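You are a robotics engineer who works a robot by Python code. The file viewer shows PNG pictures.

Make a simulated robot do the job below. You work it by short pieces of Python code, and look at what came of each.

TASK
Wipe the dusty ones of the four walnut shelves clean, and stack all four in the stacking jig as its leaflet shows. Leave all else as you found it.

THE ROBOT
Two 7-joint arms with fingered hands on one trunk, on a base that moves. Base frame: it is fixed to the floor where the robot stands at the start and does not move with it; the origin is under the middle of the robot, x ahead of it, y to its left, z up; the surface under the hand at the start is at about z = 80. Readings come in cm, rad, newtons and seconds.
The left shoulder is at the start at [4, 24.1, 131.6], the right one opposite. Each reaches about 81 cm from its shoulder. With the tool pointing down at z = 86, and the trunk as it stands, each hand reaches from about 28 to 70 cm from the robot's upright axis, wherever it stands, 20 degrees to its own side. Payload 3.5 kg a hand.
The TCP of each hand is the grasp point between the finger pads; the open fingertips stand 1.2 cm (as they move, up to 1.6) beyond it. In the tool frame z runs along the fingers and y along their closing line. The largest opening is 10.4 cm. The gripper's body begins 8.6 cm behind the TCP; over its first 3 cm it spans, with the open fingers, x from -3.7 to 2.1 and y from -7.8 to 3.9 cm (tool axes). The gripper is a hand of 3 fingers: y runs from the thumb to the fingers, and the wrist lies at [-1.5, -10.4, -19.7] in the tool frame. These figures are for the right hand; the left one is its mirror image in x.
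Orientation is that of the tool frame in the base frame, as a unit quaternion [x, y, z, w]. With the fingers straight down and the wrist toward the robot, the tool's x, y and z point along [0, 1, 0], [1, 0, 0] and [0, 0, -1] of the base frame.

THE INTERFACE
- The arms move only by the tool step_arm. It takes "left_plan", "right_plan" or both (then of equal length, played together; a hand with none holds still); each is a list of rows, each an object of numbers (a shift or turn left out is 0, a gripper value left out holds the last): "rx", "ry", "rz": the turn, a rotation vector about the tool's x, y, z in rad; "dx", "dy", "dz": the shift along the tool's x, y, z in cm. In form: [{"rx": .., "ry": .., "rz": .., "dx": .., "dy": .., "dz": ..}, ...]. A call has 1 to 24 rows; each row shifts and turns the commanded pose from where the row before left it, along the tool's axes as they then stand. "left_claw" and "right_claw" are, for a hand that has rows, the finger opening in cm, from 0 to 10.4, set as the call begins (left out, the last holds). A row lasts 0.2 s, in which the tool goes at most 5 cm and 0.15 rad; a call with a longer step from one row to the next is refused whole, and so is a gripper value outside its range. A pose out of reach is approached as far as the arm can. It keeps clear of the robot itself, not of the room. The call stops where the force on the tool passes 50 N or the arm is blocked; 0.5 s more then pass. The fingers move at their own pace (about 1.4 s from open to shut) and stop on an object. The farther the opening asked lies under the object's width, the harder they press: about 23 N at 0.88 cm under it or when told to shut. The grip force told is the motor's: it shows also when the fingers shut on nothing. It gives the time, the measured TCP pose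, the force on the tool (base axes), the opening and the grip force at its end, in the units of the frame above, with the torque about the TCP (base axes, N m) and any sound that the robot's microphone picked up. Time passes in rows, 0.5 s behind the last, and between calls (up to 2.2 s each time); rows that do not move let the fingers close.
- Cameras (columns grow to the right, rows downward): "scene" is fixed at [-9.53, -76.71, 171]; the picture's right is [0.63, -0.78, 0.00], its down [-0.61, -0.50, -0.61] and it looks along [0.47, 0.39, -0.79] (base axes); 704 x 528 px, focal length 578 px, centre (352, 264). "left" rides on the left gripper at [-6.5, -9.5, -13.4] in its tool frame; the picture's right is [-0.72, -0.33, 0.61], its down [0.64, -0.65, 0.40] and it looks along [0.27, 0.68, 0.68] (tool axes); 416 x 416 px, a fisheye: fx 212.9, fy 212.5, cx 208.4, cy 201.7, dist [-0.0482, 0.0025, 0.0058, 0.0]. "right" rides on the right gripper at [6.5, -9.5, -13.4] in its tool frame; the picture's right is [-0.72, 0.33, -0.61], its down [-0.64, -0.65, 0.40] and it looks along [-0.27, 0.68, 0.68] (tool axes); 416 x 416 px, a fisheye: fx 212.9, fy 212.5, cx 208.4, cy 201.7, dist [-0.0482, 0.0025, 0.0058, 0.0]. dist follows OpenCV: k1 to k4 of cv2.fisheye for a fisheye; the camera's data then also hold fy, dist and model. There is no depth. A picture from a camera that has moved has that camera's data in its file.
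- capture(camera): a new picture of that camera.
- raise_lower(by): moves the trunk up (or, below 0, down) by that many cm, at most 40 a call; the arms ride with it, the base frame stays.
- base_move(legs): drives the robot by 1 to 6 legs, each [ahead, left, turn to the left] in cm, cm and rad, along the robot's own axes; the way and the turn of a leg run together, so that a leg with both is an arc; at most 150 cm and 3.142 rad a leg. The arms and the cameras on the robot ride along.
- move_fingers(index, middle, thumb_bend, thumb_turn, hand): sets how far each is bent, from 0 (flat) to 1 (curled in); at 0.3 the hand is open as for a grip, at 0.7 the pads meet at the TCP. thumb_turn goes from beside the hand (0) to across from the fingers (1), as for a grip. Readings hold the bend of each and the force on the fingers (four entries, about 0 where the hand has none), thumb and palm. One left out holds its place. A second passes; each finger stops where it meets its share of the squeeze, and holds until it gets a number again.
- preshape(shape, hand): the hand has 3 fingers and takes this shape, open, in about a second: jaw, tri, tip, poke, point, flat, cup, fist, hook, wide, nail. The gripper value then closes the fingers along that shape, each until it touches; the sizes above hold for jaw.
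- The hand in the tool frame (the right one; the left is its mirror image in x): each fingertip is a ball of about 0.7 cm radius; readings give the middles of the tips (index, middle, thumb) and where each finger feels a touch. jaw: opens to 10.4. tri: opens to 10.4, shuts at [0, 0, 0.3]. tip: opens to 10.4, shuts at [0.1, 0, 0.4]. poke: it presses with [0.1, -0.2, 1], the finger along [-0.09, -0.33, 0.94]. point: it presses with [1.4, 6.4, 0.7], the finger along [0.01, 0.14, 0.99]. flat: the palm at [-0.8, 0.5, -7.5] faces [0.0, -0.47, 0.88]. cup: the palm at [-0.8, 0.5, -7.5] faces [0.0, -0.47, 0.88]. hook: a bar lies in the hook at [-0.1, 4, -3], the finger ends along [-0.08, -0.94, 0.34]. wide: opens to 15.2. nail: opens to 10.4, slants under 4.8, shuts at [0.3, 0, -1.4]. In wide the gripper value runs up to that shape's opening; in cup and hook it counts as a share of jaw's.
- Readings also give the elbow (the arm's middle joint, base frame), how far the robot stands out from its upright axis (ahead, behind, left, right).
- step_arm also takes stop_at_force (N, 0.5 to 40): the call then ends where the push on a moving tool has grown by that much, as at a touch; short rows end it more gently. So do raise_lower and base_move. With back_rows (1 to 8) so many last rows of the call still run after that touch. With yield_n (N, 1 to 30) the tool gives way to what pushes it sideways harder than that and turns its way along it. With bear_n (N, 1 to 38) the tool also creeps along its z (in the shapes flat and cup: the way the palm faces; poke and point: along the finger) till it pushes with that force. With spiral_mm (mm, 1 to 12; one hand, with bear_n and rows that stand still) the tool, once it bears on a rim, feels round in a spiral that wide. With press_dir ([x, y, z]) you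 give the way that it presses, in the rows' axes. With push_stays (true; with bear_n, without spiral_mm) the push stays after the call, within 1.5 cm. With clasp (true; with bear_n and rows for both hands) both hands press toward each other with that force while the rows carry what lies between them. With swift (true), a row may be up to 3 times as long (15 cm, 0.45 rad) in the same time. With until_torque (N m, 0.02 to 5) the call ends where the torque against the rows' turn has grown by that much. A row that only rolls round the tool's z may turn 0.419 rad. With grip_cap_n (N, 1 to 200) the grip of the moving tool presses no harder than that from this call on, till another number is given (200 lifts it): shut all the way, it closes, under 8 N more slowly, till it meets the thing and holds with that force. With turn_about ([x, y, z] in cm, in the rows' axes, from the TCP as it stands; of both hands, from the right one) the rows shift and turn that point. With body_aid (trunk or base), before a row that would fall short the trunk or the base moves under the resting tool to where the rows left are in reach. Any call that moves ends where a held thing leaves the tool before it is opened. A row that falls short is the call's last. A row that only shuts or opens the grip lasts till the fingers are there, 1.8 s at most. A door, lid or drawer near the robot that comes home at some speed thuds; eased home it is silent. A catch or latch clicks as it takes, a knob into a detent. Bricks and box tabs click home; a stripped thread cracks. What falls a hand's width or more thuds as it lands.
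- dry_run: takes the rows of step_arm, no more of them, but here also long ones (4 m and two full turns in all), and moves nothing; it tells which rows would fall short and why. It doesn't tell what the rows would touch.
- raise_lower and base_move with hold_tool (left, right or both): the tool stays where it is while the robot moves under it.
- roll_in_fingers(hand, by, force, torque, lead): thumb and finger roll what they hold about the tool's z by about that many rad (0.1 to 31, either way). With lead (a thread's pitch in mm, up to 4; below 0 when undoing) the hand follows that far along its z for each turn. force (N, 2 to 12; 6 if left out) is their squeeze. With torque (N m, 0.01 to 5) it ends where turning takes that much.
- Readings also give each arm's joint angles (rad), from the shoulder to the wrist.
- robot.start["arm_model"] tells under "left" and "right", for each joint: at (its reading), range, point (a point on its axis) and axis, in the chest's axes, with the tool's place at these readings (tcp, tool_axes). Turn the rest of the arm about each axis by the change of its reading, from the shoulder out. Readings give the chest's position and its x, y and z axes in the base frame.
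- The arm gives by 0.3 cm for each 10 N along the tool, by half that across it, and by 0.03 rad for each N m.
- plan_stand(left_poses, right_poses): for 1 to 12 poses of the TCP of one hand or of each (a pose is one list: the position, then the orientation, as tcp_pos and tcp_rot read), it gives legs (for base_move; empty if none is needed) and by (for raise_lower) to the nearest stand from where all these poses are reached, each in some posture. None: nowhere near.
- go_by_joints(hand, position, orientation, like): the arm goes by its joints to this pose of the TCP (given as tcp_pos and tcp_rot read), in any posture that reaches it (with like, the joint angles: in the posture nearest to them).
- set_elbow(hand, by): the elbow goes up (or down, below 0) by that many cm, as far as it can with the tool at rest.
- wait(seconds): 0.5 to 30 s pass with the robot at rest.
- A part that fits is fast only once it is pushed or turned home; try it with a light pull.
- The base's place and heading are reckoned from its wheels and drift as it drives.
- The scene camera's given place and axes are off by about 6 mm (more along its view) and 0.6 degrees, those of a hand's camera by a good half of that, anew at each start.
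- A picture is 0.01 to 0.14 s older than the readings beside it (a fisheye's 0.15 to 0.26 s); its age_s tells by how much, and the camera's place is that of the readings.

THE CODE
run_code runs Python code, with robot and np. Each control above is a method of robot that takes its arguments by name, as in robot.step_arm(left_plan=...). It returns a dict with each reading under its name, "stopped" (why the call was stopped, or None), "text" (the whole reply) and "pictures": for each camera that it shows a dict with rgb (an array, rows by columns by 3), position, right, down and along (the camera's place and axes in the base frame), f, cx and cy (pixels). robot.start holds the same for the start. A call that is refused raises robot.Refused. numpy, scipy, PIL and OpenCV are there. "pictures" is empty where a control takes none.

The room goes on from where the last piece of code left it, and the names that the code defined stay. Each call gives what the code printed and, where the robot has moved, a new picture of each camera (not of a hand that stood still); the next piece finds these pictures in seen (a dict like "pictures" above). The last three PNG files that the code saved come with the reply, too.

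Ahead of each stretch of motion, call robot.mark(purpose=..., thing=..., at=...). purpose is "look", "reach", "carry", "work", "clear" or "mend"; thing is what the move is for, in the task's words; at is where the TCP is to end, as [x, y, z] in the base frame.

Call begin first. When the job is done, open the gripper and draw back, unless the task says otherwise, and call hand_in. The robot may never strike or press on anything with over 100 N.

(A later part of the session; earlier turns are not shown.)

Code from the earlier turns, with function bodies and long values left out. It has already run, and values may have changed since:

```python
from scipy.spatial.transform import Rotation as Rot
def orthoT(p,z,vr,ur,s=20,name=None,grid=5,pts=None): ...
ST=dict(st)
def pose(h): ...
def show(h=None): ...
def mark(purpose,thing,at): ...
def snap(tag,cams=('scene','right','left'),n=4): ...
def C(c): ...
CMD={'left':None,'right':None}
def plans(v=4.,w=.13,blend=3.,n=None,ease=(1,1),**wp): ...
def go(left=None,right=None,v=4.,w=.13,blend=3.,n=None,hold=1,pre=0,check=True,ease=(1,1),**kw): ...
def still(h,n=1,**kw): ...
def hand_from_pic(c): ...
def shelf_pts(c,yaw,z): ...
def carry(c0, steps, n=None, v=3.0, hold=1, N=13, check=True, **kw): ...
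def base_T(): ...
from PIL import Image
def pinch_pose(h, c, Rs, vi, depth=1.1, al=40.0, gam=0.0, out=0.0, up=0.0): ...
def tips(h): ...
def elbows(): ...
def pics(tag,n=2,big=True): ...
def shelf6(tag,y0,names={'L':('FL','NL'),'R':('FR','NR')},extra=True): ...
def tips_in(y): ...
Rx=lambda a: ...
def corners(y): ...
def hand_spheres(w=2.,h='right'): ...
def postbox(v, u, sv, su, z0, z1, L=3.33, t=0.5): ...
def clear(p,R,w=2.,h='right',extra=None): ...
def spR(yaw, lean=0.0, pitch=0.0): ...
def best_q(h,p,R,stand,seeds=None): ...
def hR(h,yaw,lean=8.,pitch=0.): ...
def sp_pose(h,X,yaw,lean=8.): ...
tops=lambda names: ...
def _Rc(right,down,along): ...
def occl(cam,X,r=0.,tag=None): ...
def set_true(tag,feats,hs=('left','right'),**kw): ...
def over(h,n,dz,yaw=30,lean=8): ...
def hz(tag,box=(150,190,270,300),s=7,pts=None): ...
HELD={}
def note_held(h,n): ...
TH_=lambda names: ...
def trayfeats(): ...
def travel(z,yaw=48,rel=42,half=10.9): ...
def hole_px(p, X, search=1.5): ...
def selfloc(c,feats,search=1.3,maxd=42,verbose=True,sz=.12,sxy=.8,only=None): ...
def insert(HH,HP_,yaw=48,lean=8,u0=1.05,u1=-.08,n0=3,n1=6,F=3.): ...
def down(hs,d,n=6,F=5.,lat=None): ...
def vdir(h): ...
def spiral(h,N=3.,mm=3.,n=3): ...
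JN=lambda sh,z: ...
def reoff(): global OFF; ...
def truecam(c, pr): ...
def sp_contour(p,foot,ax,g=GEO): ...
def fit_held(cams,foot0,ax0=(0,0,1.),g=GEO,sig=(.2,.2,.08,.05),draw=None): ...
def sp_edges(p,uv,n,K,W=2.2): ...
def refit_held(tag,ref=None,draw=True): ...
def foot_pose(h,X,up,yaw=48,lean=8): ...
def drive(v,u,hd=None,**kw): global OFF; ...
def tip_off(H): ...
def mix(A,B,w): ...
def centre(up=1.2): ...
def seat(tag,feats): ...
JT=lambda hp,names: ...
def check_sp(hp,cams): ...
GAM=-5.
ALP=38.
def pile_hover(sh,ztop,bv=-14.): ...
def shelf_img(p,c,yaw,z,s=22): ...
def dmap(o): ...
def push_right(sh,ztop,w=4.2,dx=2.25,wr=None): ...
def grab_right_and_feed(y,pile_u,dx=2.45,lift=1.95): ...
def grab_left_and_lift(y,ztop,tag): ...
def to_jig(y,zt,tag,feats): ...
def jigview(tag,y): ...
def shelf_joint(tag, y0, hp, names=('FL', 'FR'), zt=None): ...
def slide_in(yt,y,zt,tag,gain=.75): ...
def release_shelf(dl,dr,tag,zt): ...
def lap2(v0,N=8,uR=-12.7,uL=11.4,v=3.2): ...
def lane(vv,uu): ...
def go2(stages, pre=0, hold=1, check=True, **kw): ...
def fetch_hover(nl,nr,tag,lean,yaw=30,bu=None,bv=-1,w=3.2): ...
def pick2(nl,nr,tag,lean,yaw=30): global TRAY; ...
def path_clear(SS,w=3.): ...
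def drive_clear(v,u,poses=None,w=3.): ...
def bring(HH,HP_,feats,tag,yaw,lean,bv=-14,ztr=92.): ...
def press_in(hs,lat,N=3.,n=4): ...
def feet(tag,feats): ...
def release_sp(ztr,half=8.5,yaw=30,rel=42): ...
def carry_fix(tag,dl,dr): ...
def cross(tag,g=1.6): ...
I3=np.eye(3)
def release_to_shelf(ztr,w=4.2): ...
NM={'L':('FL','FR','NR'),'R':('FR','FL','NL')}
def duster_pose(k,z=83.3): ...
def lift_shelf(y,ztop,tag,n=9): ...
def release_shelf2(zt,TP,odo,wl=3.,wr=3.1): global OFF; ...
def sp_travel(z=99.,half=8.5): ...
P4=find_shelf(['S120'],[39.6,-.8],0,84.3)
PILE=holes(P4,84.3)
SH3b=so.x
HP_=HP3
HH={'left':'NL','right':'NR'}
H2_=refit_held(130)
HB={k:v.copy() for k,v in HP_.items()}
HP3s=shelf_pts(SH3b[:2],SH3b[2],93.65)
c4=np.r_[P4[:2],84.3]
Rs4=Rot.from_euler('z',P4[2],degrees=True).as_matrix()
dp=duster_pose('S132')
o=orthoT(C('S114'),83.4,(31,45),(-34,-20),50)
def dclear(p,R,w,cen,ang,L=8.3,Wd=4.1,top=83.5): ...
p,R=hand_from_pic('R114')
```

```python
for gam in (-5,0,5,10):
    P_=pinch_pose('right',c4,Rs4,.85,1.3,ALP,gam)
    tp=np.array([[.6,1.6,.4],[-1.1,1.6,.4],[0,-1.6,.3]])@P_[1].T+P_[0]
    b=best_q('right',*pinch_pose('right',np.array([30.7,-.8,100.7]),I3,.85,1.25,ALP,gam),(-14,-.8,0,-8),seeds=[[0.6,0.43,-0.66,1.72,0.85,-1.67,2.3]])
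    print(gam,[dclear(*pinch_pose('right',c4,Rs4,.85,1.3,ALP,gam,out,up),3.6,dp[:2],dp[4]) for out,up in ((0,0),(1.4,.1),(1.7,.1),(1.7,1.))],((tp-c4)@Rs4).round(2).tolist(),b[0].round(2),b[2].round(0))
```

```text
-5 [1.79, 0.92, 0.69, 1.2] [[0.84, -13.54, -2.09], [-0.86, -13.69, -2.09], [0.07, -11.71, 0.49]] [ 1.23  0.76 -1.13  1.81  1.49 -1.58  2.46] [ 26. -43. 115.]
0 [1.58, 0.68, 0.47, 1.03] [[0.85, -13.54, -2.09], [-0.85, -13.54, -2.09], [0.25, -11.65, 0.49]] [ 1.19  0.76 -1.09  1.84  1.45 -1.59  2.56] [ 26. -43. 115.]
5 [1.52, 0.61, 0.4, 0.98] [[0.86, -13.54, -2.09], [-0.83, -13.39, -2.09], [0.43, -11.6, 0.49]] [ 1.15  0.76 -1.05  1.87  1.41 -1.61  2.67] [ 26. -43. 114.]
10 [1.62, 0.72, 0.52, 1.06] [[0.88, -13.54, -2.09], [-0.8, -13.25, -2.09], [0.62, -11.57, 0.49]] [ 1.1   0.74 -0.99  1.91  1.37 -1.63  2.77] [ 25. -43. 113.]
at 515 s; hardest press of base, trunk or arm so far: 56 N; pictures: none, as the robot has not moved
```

```python
assert drive_clear(-14,-.8,None,3.7)>2
P4p={h:(lambda out,up,h=h:pinch_pose(h,c4,Rs4,.85,1.3,ALP,GAM,out,up)) for h in ('left','right')}
mark('reach','shelf',P4p['right'](0,0)[0]); drive(-14,-.8,0)
W={h:[P4p[h](1.9,4.2)] for h in P4p}; pl,SS=plans(3.5,.13,3,None,(1,1),**W); assert path_clear(SS,3.7)>1.5
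go(**W,v=3.5,hold=2); show(); elbows(); pics(133,6); set_true(133,PILE+trayfeats(),search=1.5); reoff(); snap(133,n=8); set_true(133,PILE+trayfeats(),search=.8)
for h in W: print(h,(CMD[h][0]-W[h][0][0]).round(2),ST[h+'_fingertips'])
y=shelf6(133,np.r_[c4,0,0,P4[2]],NM)
```

```text
left min clearance (10.7, 'FL') row 0 [ 29.3 -35.5 101.4]
right min clearance (8.46, 'FL') row 21 [ 30.7 -31.2 101.4]
hand-hand 27.46
base (array([-13.88401548,   0.3432752 ]), np.float64(-0.18126042670152684)) None t 517.8
left min clearance (5.42, 'lt') row 6 [39.7 14.  87.9]
right min clearance (2.98, 'du') row 6 [ 39.8 -15.7  87.9]
hand-hand 24.55
left [39.65 14.03 87.96] ypr [ 85.3  -0.1 -52.1] F [-0.8  0.2  0.2] Tq [0.01, -0.03, 0.01] open 3.4 grip 0.0 ff [0.0, 0.0, 0.0, 0.0, 0.0, 0.1]
    q [1.011, 0.541, -0.974, 1.319, 1.208, -1.487, 2.082] elbow [ 14.3  37.3 108.6]
right [ 39.68 -15.52  87.97] ypr [-85.   -0.1 -51.9] F [-0.2 -0.7 -0.4] Tq [0.0, 0.0, 0.02] open 3.56 grip 0.0 ff [0.0, 0.0, 0.0, 0.0, 0.0, 0.0]
    q [1.018, 0.534, -0.972, 1.297, 1.211, -1.492, 2.053] elbow [ 14.2 -37.9 108.7]
    stopped: None t 520.0 []
elbows rel. base [array([ 28.,  38., 109.]), array([ 28., -37., 109.])] ['hardest press of base, trunk or arm so far: 56 N']
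L133 ['FL', 'FR', 'NR', 'hN0', 'hN1', 'hN2', 'hN3', 'hN4', 'hN5', 'hF1', 'hF2', 'hF3', 'hF0'] shift [0.26 0.1  0.17] turn [-0.08 -0.24 -0.33] res px [0.9 0.3 0.2 0.1 0.2 0.2 0.1 0.3 0.1 0.1 0.1 0.1 0.2]
    left [39.8  14.43 87.97] [ 84.9  -0.3 -52. ]
R133 ['FL', 'NL', 'FR', 'hN2', 'hN3', 'hN4', 'hN5', 'hF5'] shift [0.15 0.44 0.05] turn [ 0.12 -0.02 -0.21] res px [0.  0.1 0.1 0.1 0.1 0.1 0.1 0.1]
    right [ 39.72 -15.05  87.77] [-85.  -0. -52.]
L133 ['FL', 'FR', 'NR', 'hN0', 'hN1', 'hN2', 'hN3', 'hN4', 'hN5', 'hF1', 'hF2', 'hF3', 'hF0'] shift [ 0.17 -0.34  0.17] turn [-0.08 -0.24 -0.33] res px [0.9 0.3 0.2 0.1 0.2 0.2 0.1 0.3 0.1 0.2 0.1 0.1 0.2]
    left [39.8  14.43 87.96] [ 84.9  -0.3 -52. ]
R133 ['FL', 'NL', 'FR', 'hN2', 'hN3', 'hN4', 'hN5', 'hF5'] shift [0.06 0.01 0.05] turn [ 0.12 -0.03 -0.21] res px [0.  0.1 0.1 0.1 0.1 0.1 0.1 0.1]
    right [ 39.72 -15.05  87.77] [-85.  -0. -52.]
left [0.15 0.45 0.05] [[-0.57, 2.63, 0.42], [1.07, 2.62, 0.44], [0.03, -2.62, 0.27]]
right [-0.08  0.61 -0.15] [[0.59, 2.44, 0.4], [-1.14, 2.48, 0.28], [-0.03, -2.78, 0.31]]
[39.4  -0.68 83.99  0.2   0.45  0.45] [ 0.1  0.4 -0.2 -0.2  0.1  0.  -0.2  0.2  0.2 -0.3 -0.4 -0.1]
at 520 s; hardest press of base, trunk or arm so far: 56 N; pictures: scene, right, left, s.png, h.png
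```

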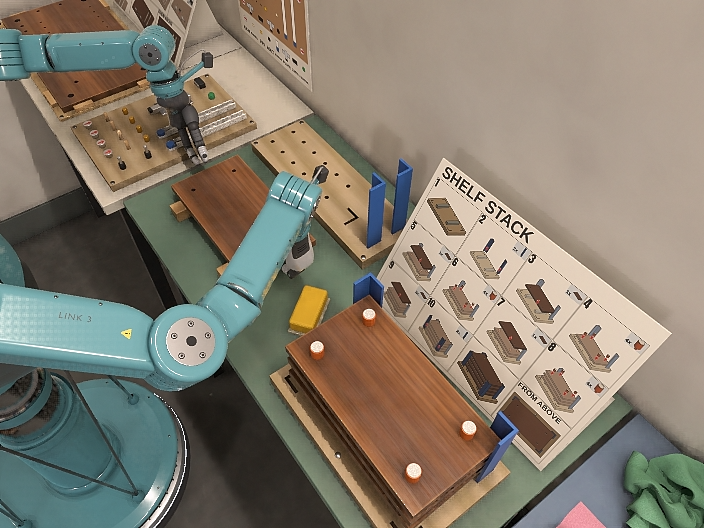

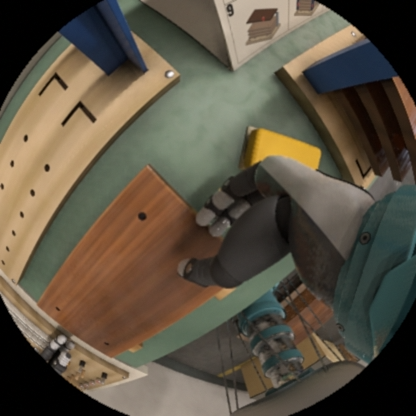

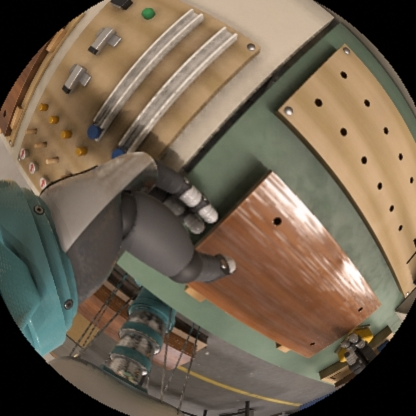

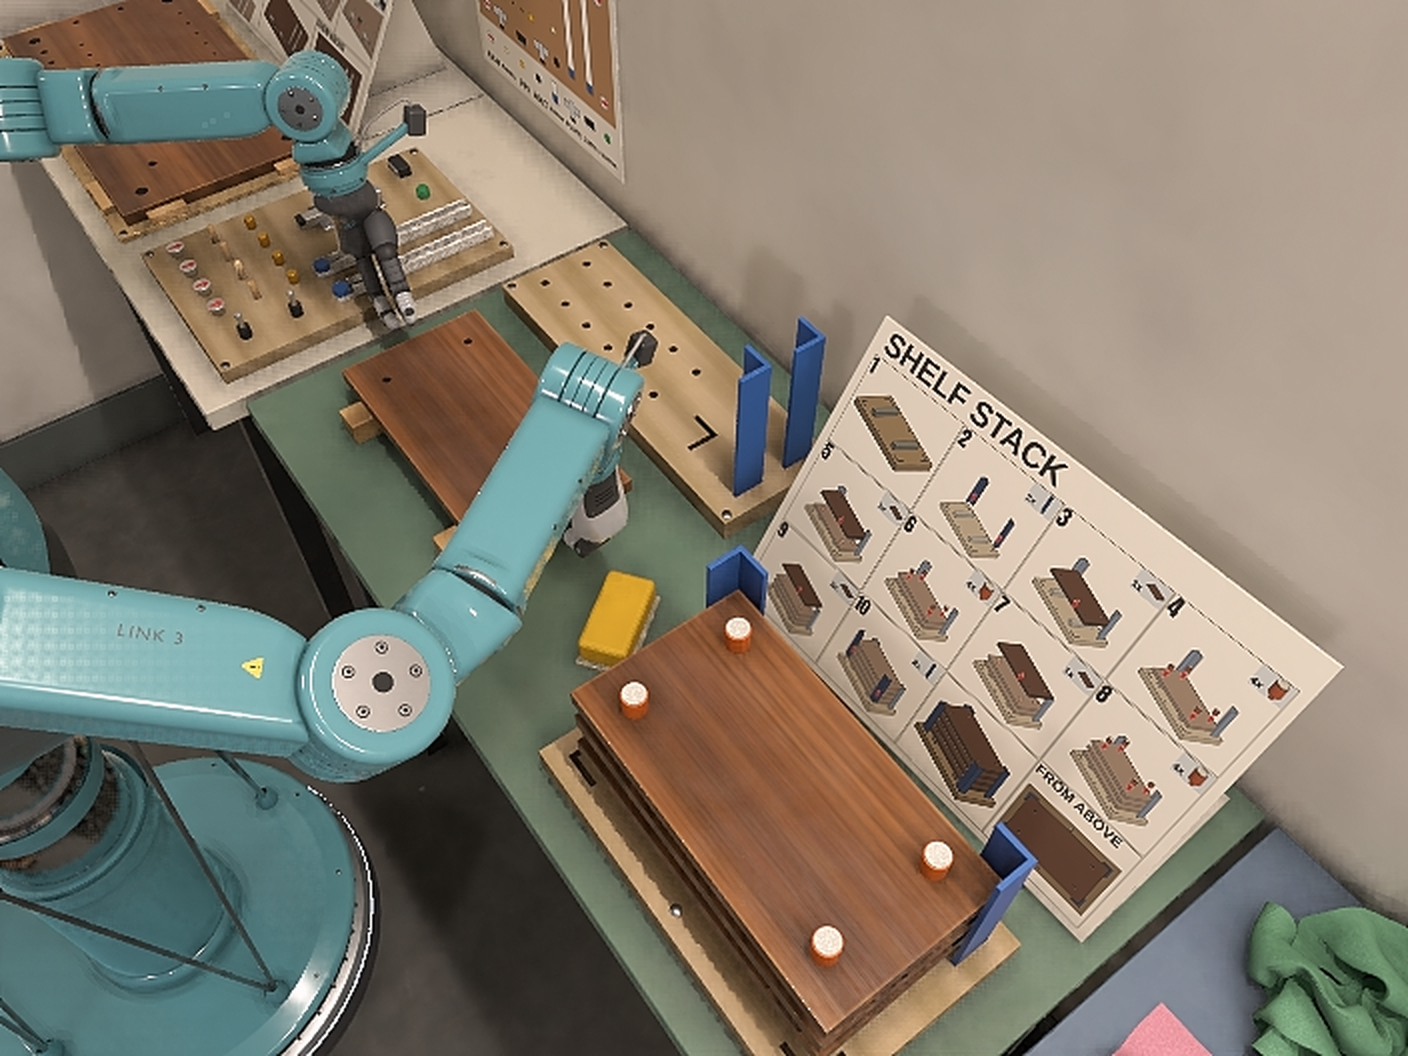

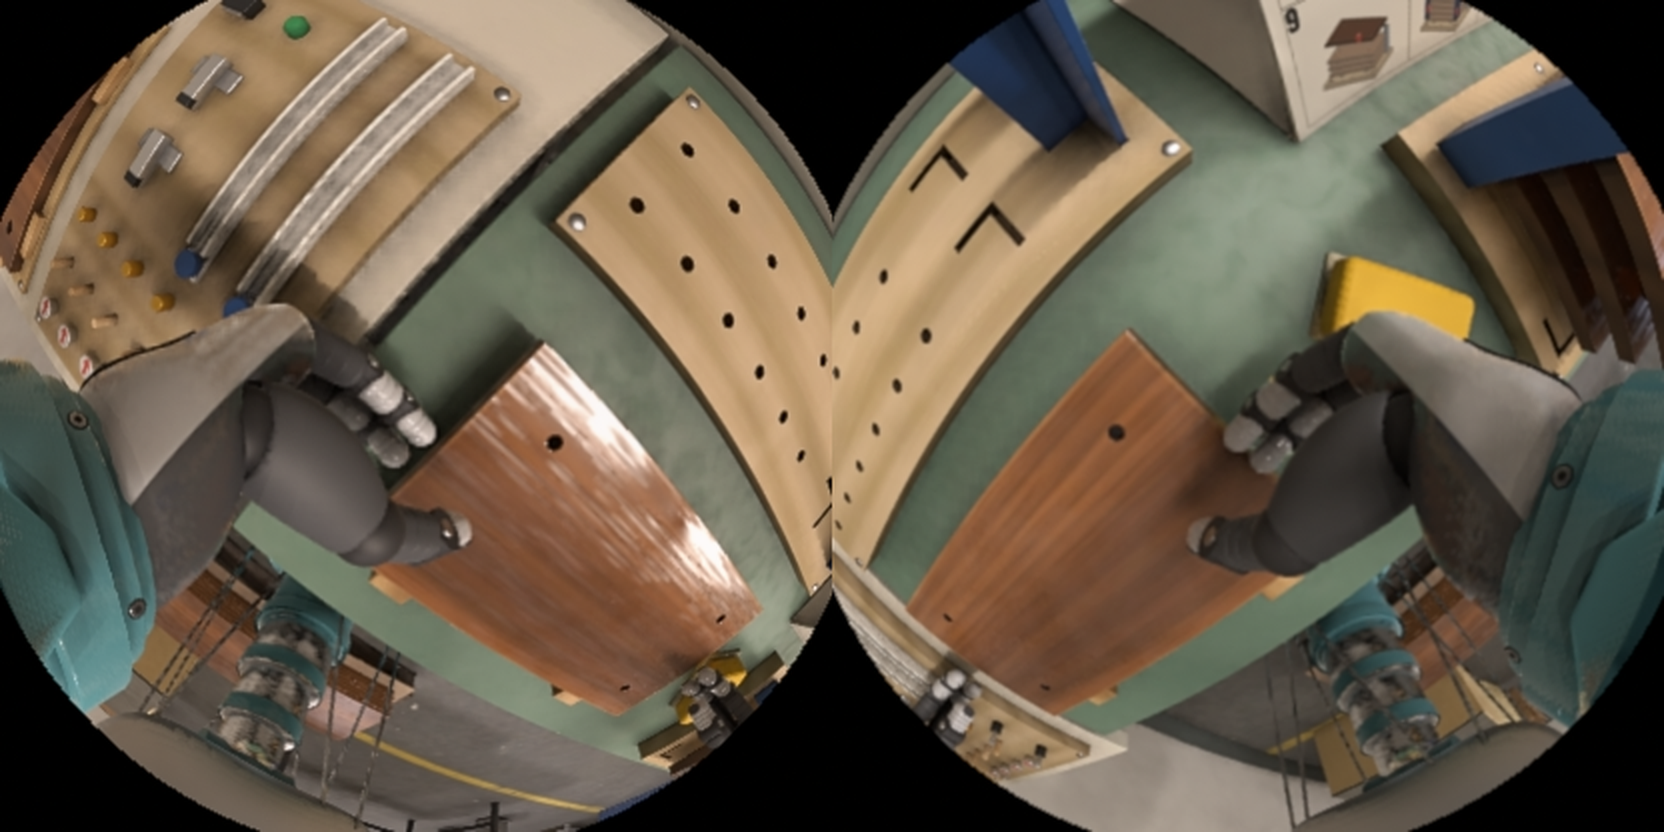

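```python
c4=np.r_[P4[:2],84.22]
P4p={h:(lambda out,up,h=h:pinch_pose(h,c4,Rs4,.85,1.3,ALP,GAM,out,up)) for h in ('left','right')}
stg=[dict(n=2,ease=(0,0),**{h:[P4p[h](1.9,3.7)] for h in P4p}),
     dict(n=7,ease=(0,1),**{h:[P4p[h](1.85,.8)+(.3,),P4p[h](1.35,.1)+(.4,),P4p[h](0,0)] for h in P4p})]
mark('reach','shelf',P4p['right'](0,0)[0])
r=go2(stg,hold=1,check=False,stop_at_force=7); show()
snap(134,n=4); y=shelf6(134,np.r_[c4,0,0,P4[2]],NM); tips_in(y); print(duster_pose('S134'))
```

```text
left [39.42 11.93 83.68] ypr [ 85.8  -0.1 -52. ] F [-0.8  0.4  0.6] Tq [0.01, 0.03, -0.01] open 3.4 grip 0.0 ff [0.0, 0.1, 0.0, 0.0, 0.0, 0.1]
    q [0.963, 0.456, -1.0, 1.229, 1.145, -1.403, 2.077] elbow [ 14.7  35.1 106.8]
right [ 39.81 -13.9   83.79] ypr [-84.5  -0.1 -52. ] F [-0.2 -0.4 -1. ] Tq [-0.01, 0.03, 0.01] open 3.56 grip 0.0 ff [0.0, 0.1, 0.0, 0.1, 0.1, 0.0]
    q [0.977, 0.468, -0.99, 1.189, 1.168, -1.414, 1.997] elbow [ 14.5 -35.4 107.2]
    stopped: None t 523.0 []
[39.52 -0.78 84.29  0.27 -0.7   0.54] [-0.  -0.7  0.4  0.3 -0.1 -0.   0.4 -0.3  0.1  0.7  0.3  0.1]
left [[0.66, 13.93, -3.01], [-0.97, 14.04, -3.0], [-0.15, 10.9, 1.24]]
right [[0.82, -14.26, -2.61], [-0.89, -14.53, -2.54], [-0.02, -11.17, 1.56]]
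[ 38.28 -27.1    8.49   4.46  53.84]
at 523 s; hardest press of base, trunk or arm so far: 56 N; pictures: scene, right, left
```

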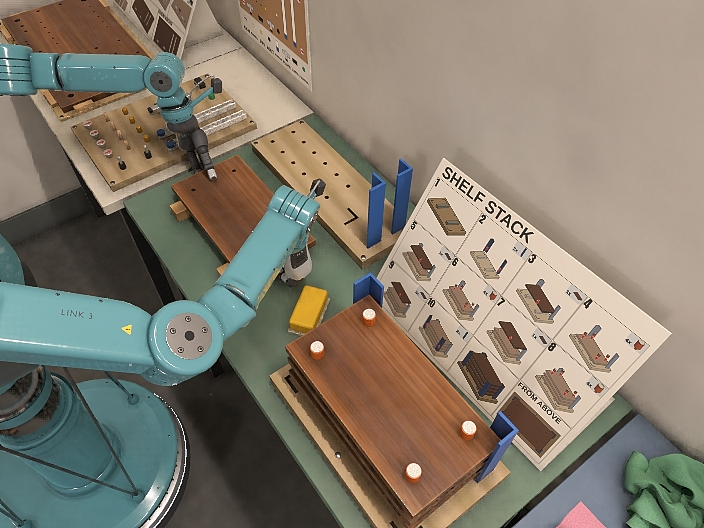

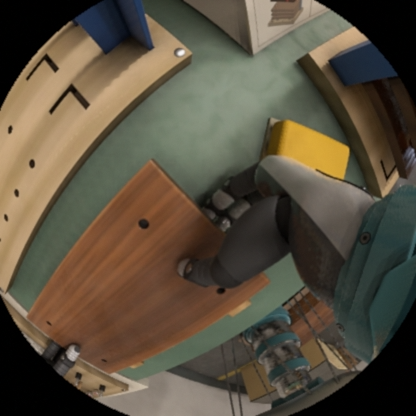

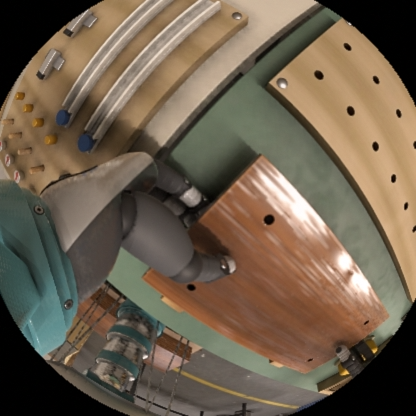

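```python
still('both',2,left_claw=0,right_claw=0,grip_cap_n=200); show(); snap(135,n=4)
y=shelf6(135,y,NM); tips_in(y)
assert min(ST[h+'_finger_force'] for h in ('left','right'))>15 and min(ST[h+'_opening'] for h in ('left','right'))>1.1
Rs=Rot.from_euler('xyz',y[3:],degrees=True).as_matrix()
assert all(np.abs(((tips(h)-y[:3])@Rs)[:2,1]).max()<14.15 for h in ('left','right'))
y[3]=0; y[4]=0
y=lift_shelf(y,100.7,136,n=10)
```

```text
left [39.43 11.95 83.66] ypr [ 85.9  -0.  -52.1] F [-0.3  1.7 -0.9] Tq [-0.24, 0.11, 0.02] open 2.0 grip 23.5 ff [10.3, 3.1, 0.0, 0.0, 10.9, 0.0]
    q [0.962, 0.456, -0.998, 1.227, 1.147, -1.401, 2.075] elbow [ 14.3  35.1 107. ]
right [ 39.82 -13.89  83.81] ypr [-84.3  -0.1 -52.3] F [ 0.7 -1.1 -0.5] Tq [0.41, -0.02, -0.06] open 1.89 grip 23.2 ff [15.3, 5.3, 0.0, 0.0, 18.4, 0.0]
    q [0.976, 0.469, -0.988, 1.187, 1.173, -1.412, 1.993] elbow [ 14.4 -35.6 107.2]
    stopped: None t 524.3 ['left_touch: [[-0.71, 2.02, -1.23], [1.13, 0.97, 0.02], [0.01, -1.43, 0.54]]', 'right_touch: [[0.65, 1.73, -0.59], [-1.11, 1.35, 0.0], [0.0, -1.03, 0.49]]']
[39.51 -0.77 84.31  0.16  0.18  0.55] [ 0.6 -0.3  0.1 -0.4  0.2 -0.1  0.1  0.5  0.6  0.3  0.5  0.2]
left [[0.74, 13.35, -2.18], [-1.07, 13.58, -2.1], [-0.07, 11.32, 0.55]]
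right [[0.86, -13.78, -2.02], [-0.87, -13.93, -1.87], [0.11, -12.12, 0.67]]
left [ 31.06  12.82 100.09] ypr [ 85.2   0.2 -52.7] F [-0.2  2.1 -2.7] Tq [-0.44, 0.12, -0.08] open 1.74 grip 22.8 ff [16.2, 9.9, 0.0, 0.0, 22.9, 0.0]
    q [1.045, 0.716, -0.862, 1.904, 1.374, -1.733, 2.489] elbow [ 12.8  42.  111. ]
right [ 31.   -13.12 100.29] ypr [-84.9  -0.1 -52.8] F [-0.6 -1.8 -2.7] Tq [0.39, -0.11, 0.12] open 1.76 grip 22.8 ff [17.5, 9.3, 0.1, 0.1, 22.8, 0.1]
    q [1.049, 0.714, -0.86, 1.899, 1.377, -1.738, 2.471] elbow [ 12.6 -42.2 111.2]
    stopped: None t 527.0 ['left_touch: [[-0.86, 1.94, -1.27], [1.1, 1.19, 0.23], [0.01, -1.13, 0.36]]', 'right_touch: [[0.54, 1.53, -0.39], [-1.03, 1.42, 0.06], [-0.13, -0.97, 0.48]]']
elbows rel. base [array([ 26.,  42., 111.]), array([ 27., -42., 111.])] ['hardest press of base, trunk or arm so far: 56 N']
[ 30.67  -0.11 100.64  -0.42  -6.28  -0.31] [ 0.7 -0.5  0.2 -0.6  0.5 -0.4  0.2  0.8  0.6  0.3  0.7  0.4]
left [[0.89, 13.51, -1.8], [-0.93, 13.63, -1.7], [0.2, 11.76, 0.65]]
right [[0.79, -13.57, -1.95], [-0.76, -13.8, -1.98], [0.3, -12.02, 0.5]]
  NL [22.98 14.92 98.06]  FL [38.89 14.83 99.81]  NR [ 22.8  -15.08  98.28]  FR [ 38.7  -15.17 100.03]
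at 527 s; hardest press of base, trunk or arm so far: 56 N; pictures: scene, right, left, s.png, h.png
```

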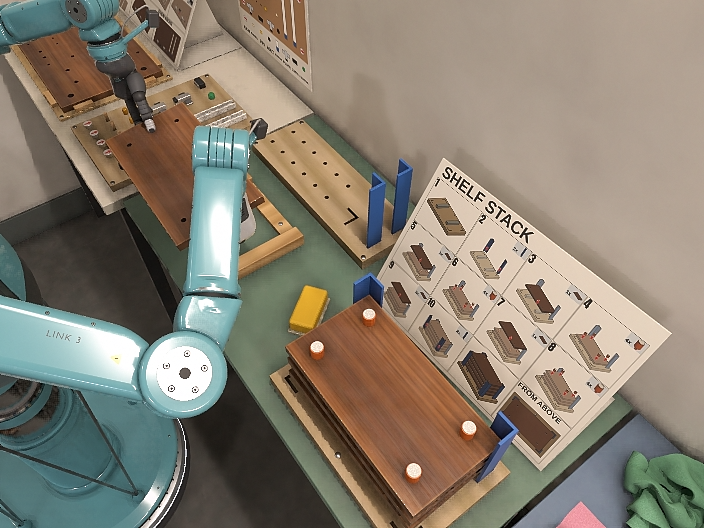

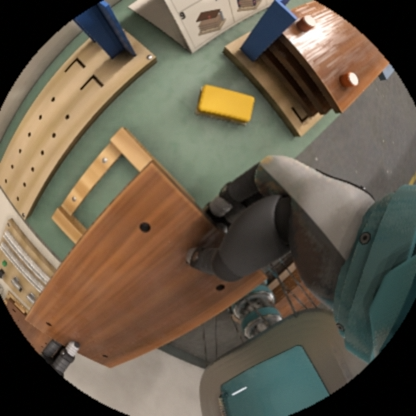

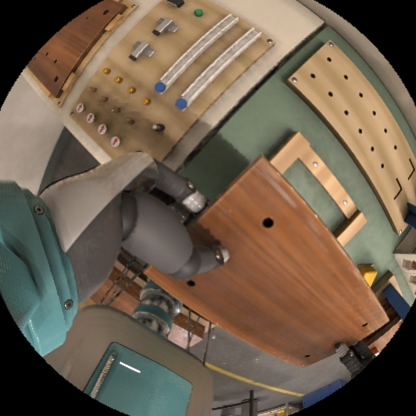

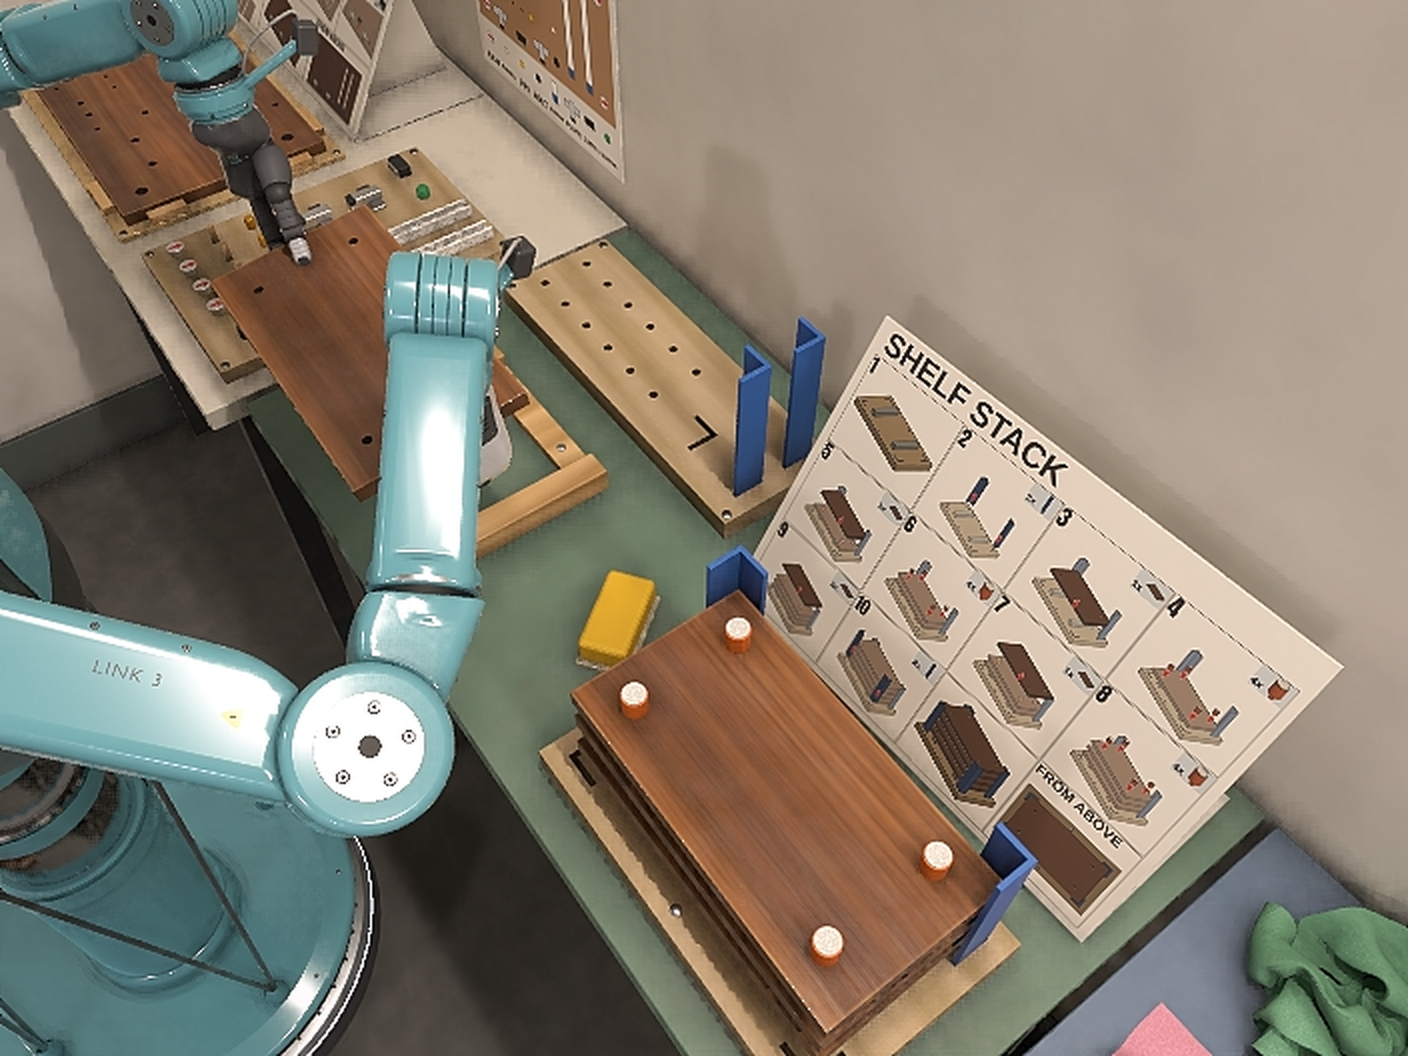

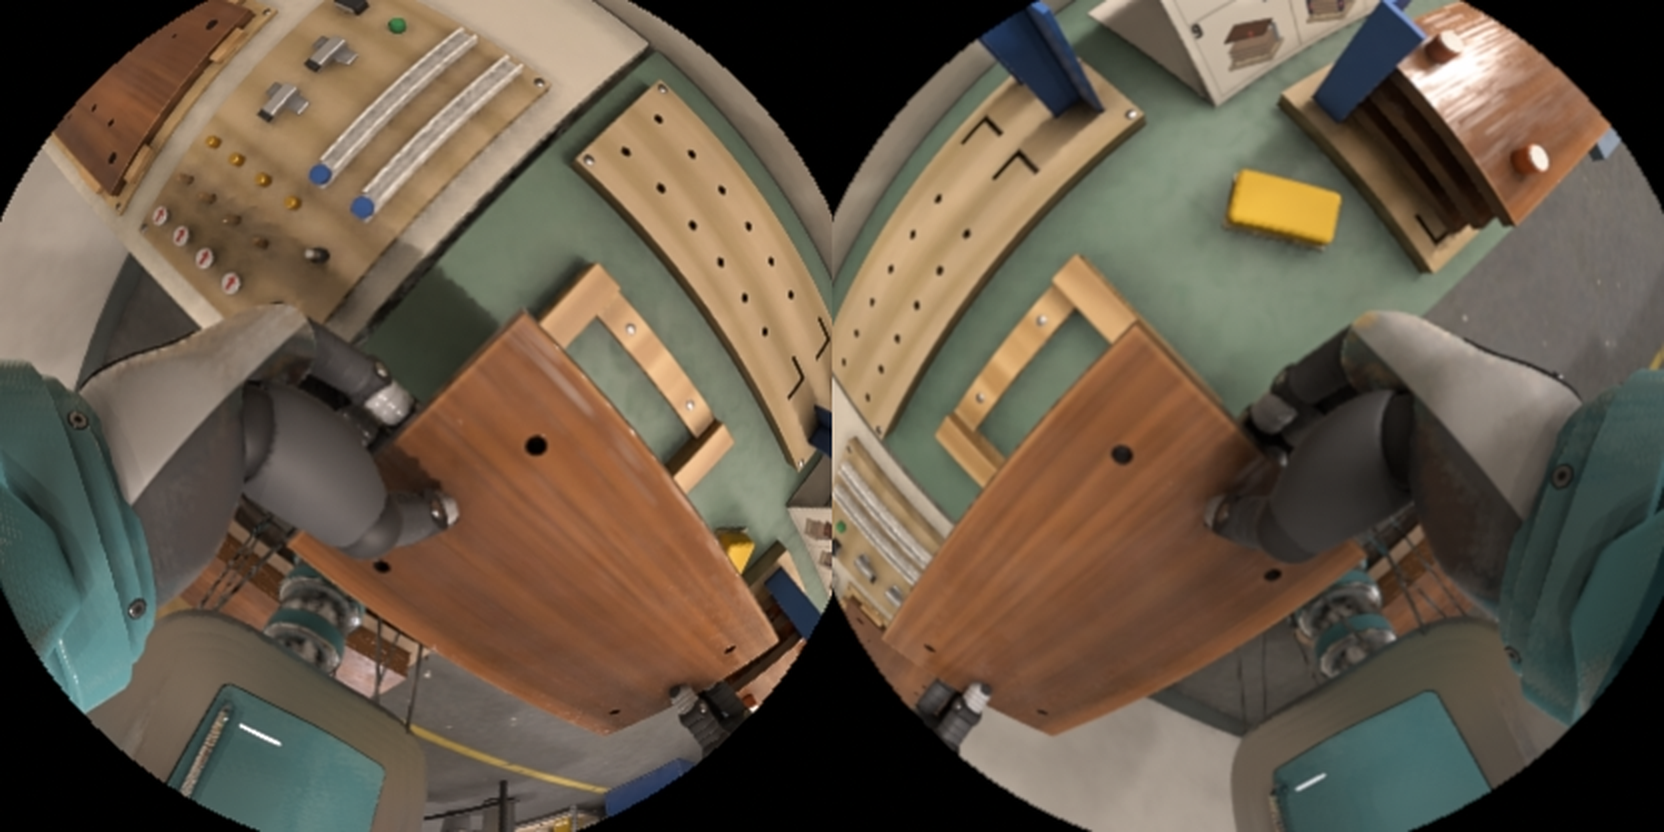

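```python
for h in ('left','right'):
    p,R=pose(h); S=hand_spheres(1.8,h); print(h,'lowest',((S[:,:3]@R.T+p)[:,2]-S[:,3]).min().round(2))
ZT4=97.45; b,_=base_T(); du=-51.75-y[1]
mark('carry','shelf',pose('right')[0]+[5.3,du,ZT4-y[2]])
r=drive(b[0],b[1]+du,0); b2,_=base_T(); y=y+np.r_[b2-b,0,0,0,0]; pics(137,4); show()
y=shelf6(137,y,NM); tips_in(y); corners(y)
```

```text
left lowest 97.59
right lowest 97.79
base (array([-13.3047948 , -52.25832859]), np.float64(0.4489931479423809)) None t 530.2
left [ 31.16 -38.35 100.13] ypr [ 85.7   0.2 -53. ] F [-0.1  3.1 -2.7] Tq [-0.58, 0.12, -0.05] open 1.73 grip 23.3 ff [16.8, 11.4, 0.0, 0.0, 25.1, 0.0]
    q [1.042, 0.719, -0.859, 1.906, 1.377, -1.731, 2.484] elbow [ 13.   -9.1 111.3]
right [ 31.55 -64.27 100.23] ypr [-84.1  -0.1 -52.9] F [ 0.9 -2.2 -2.5] Tq [0.52, -0.12, 0.11] open 1.75 grip 23.8 ff [19.3, 8.8, 0.0, 0.0, 24.3, 0.0]
    q [1.045, 0.716, -0.859, 1.899, 1.379, -1.737, 2.47] elbow [ 13.5 -93.4 111.2]
    stopped: None t 530.2 ['left_touch: [[-0.79, 2.02, -1.29], [1.11, 1.11, 0.1], [-0.12, -1.4, 0.44]]', 'right_touch: [[0.64, 1.73, -0.47], [-1.1, 1.32, 0.12], [-0.07, -1.06, 0.5]]']
[ 31.19 -51.13 100.61   0.31  -2.05   0.38] [ 0.4 -0.4  0.2 -0.3  0.1 -0.   0.2  0.2  0.3  0.4  0.4  0.1]
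left [[0.75, 13.31, -1.82], [-1.07, 13.37, -1.93], [0.08, 11.75, 0.58]]
right [[0.72, -13.77, -1.85], [-0.92, -13.99, -1.89], [0.3, -12.13, 0.62]]
  NL [ 23.15 -36.17  98.8 ]  FL [ 39.14 -36.06  99.37]  NR [ 23.36 -66.17  98.64]  FR [ 39.35 -66.06  99.21]
at 530 s; hardest press of base, trunk or arm so far: 56 N; pictures: scene, right, left, s.png, h.png
```

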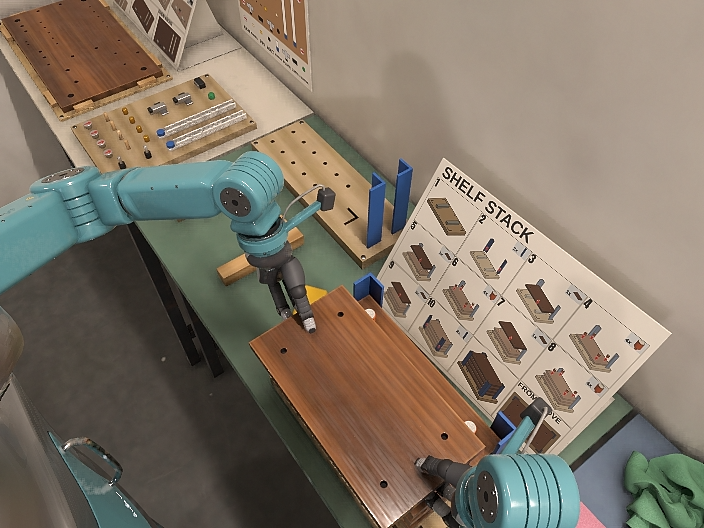

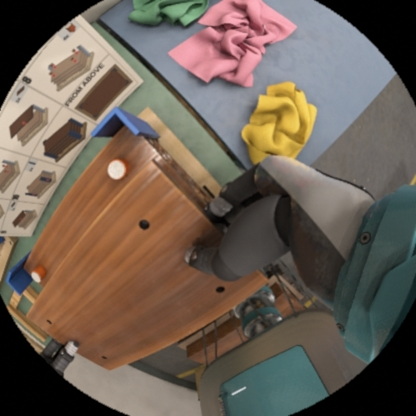

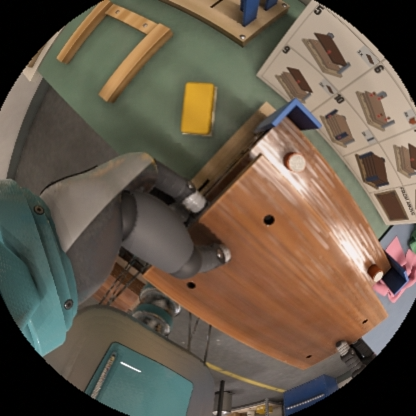

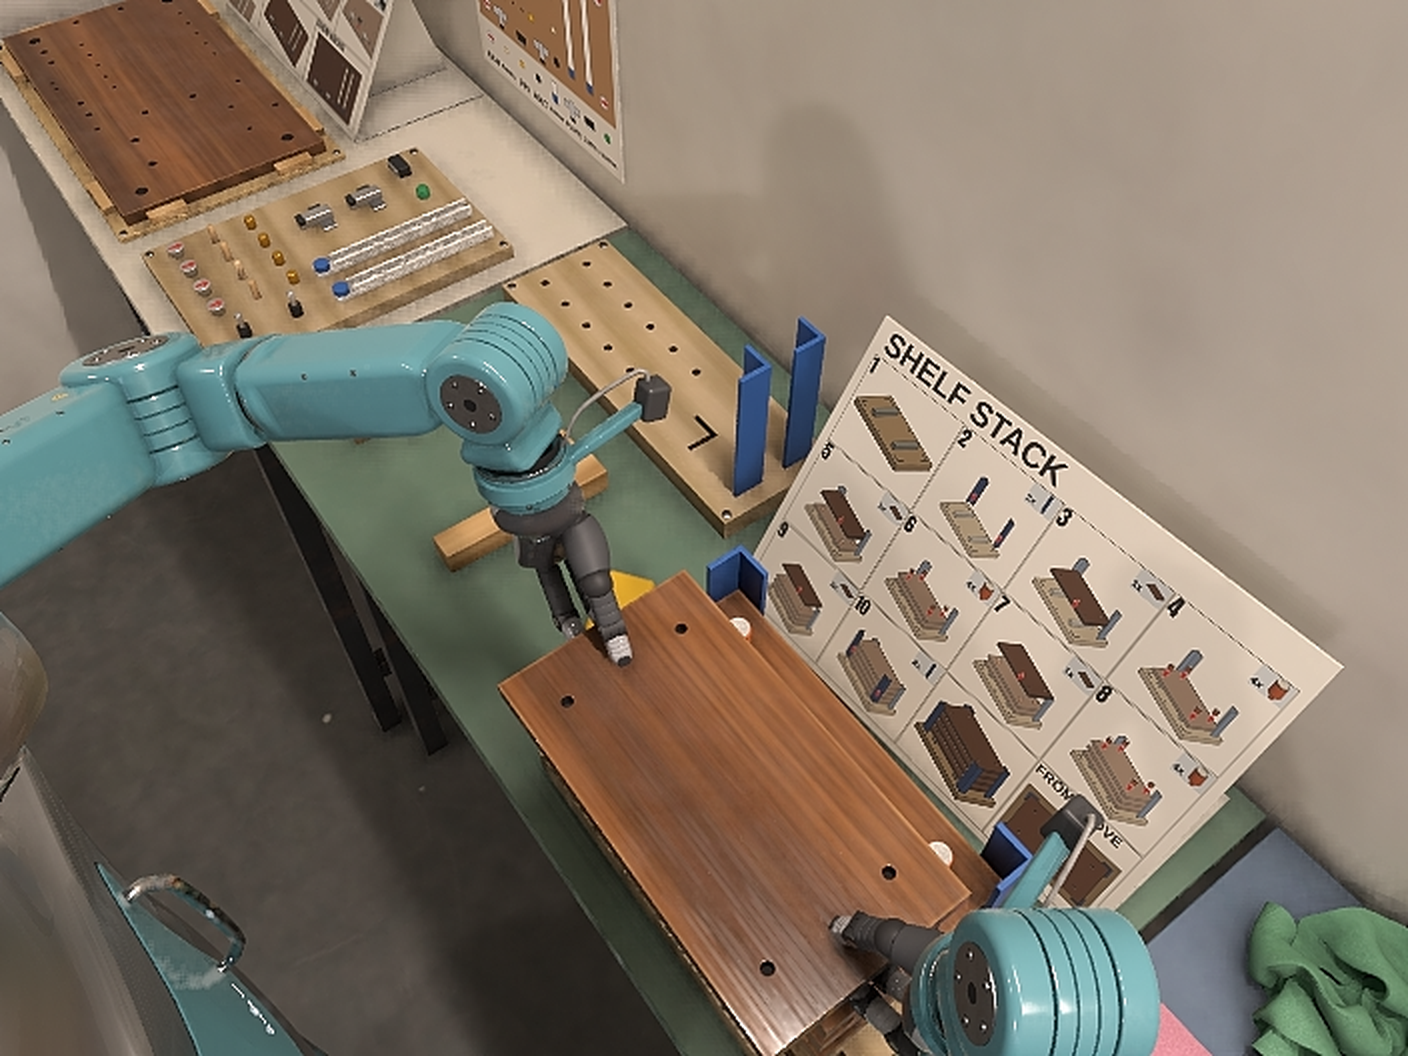

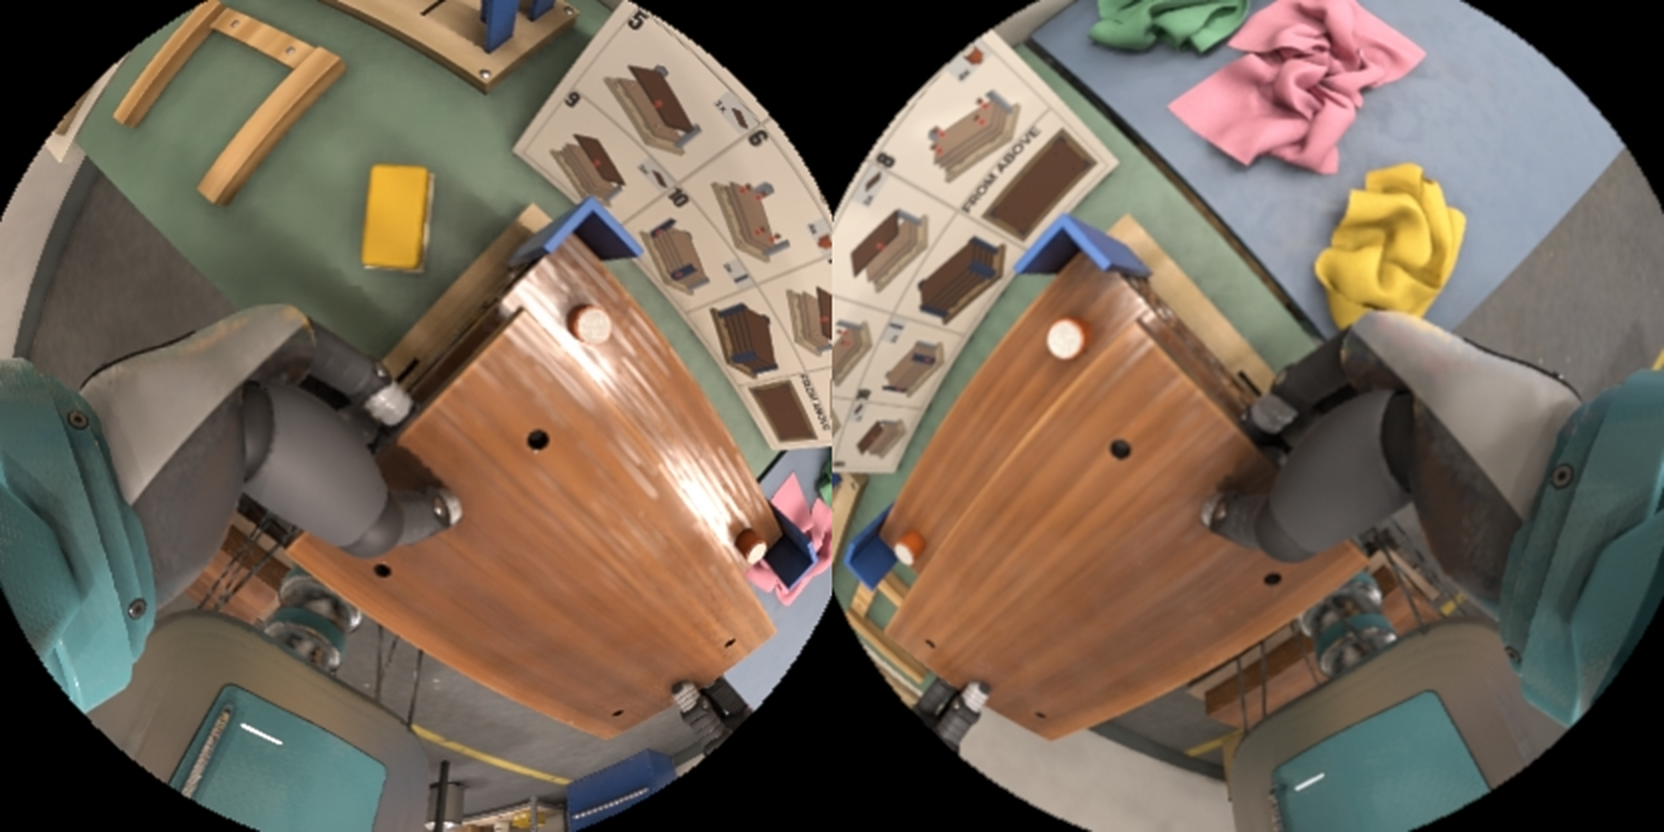

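```python
yt=shelf_joint(137,y,HP3s)
Rf=Rot.from_euler('xyz',[y[3],y[4]*.7,yt[5]],degrees=True).as_matrix().T
d=np.array([32.2,-51.73,ZT4+1.7])-yt[:3]; print(d.round(2))
assert abs(d[1])<1.3
r=carry(y[:3],[(d,Rf)],n=4,hold=2,N=0); show(); pics(138,6)
y=shelf6(138,np.r_[y[:3]+d,0,0,0],NM); tips_in(y); yt=shelf_joint(138,y,HP3s)
```

```text
L FL [0.51 0.85] 0.57
R FR [0.65 0.81] 0.75
['SFL', 'SNL', 'SFR', 'SNR', 'LFL', 'LNL', 'LFR', 'LNR', 'RFL', 'RNL', 'RFR', 'RNR'] 
true [ 3.0760e+01 -5.1700e+01  1.0053e+02  1.0000e-01 -1.9500e+00 -4.0000e-02] odo [0.43 0.58 0.42] hands [-0.05 -0.    0.03  0.05  0.    0.12] res 2.0
  NL [ 22.83 -36.69  98.68]  FL [ 38.82 -36.7   99.23]  NR [ 22.81 -66.69  98.63]  FR [ 38.8  -66.7   99.17]
[ 1.44 -0.03 -1.38]
left [ 32.57 -38.28  98.78] ypr [ 86.    1.6 -53.4] F [ 0.1  1.3 -1.9] Tq [-0.62, 0.1, -0.01] open 1.75 grip 22.9 ff [16.4, 11.7, 0.1, 0.1, 24.9, 0.0]
    q [1.038, 0.689, -0.873, 1.812, 1.368, -1.717, 2.426] elbow [ 12.8  -9.8 110.6]
right [ 32.88 -64.34  98.95] ypr [-84.1  -1.5 -52.9] F [-1.2 -0.5 -3.2] Tq [0.56, -0.11, 0.01] open 1.74 grip 23.2 ff [19.2, 9.9, 0.0, 0.0, 25.5, 0.1]
    q [1.051, 0.679, -0.878, 1.803, 1.365, -1.73, 2.414] elbow [ 13.9 -92.8 111.1]
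    stopped: None t 532.6 ['left_touch: [[-0.82, 2.03, -1.31], [1.07, 0.98, 0.08], [0.02, -1.3, 0.51]]', 'right_touch: [[0.65, 1.69, -0.52], [-1.14, 1.29, 0.05], [-0.03, -1.17, 0.57]]']
[ 32.6  -51.15  99.28   0.17   1.65   0.31] [ 0.4 -0.5  0.2 -0.2  0.2 -0.1  0.2  0.2  0.4  0.5  0.4  0.2]
left [[0.75, 13.58, -1.94], [-1.02, 13.47, -1.84], [0.02, 11.74, 0.63]]
right [[0.75, -13.82, -1.8], [-0.83, -14.0, -1.79], [0.22, -12.18, 0.66]]
L FL [0. 0.] -1
R FR [0.67 0.63] 0.88
['SFL', 'SNL', 'SFR', 'SNR', 'LFL', 'LNL', 'LFR', 'LNR', 'RFL', 'RNL', 'RFR', 'RNR'] 
true [ 32.15 -51.69  99.18  -0.19   1.63   0.12] odo [0.45 0.5  0.17] hands [-0.07 -0.    0.02  0.07  0.    0.18] res 1.6
  NL [ 24.08 -36.72  97.76]  FL [ 40.07 -36.68  97.3 ]  NR [ 24.15 -66.72  97.85]  FR [ 40.14 -66.68  97.4 ]
at 533 s; hardest press of base, trunk or arm so far: 56 N; pictures: scene, right, left, s.png, h.png
```

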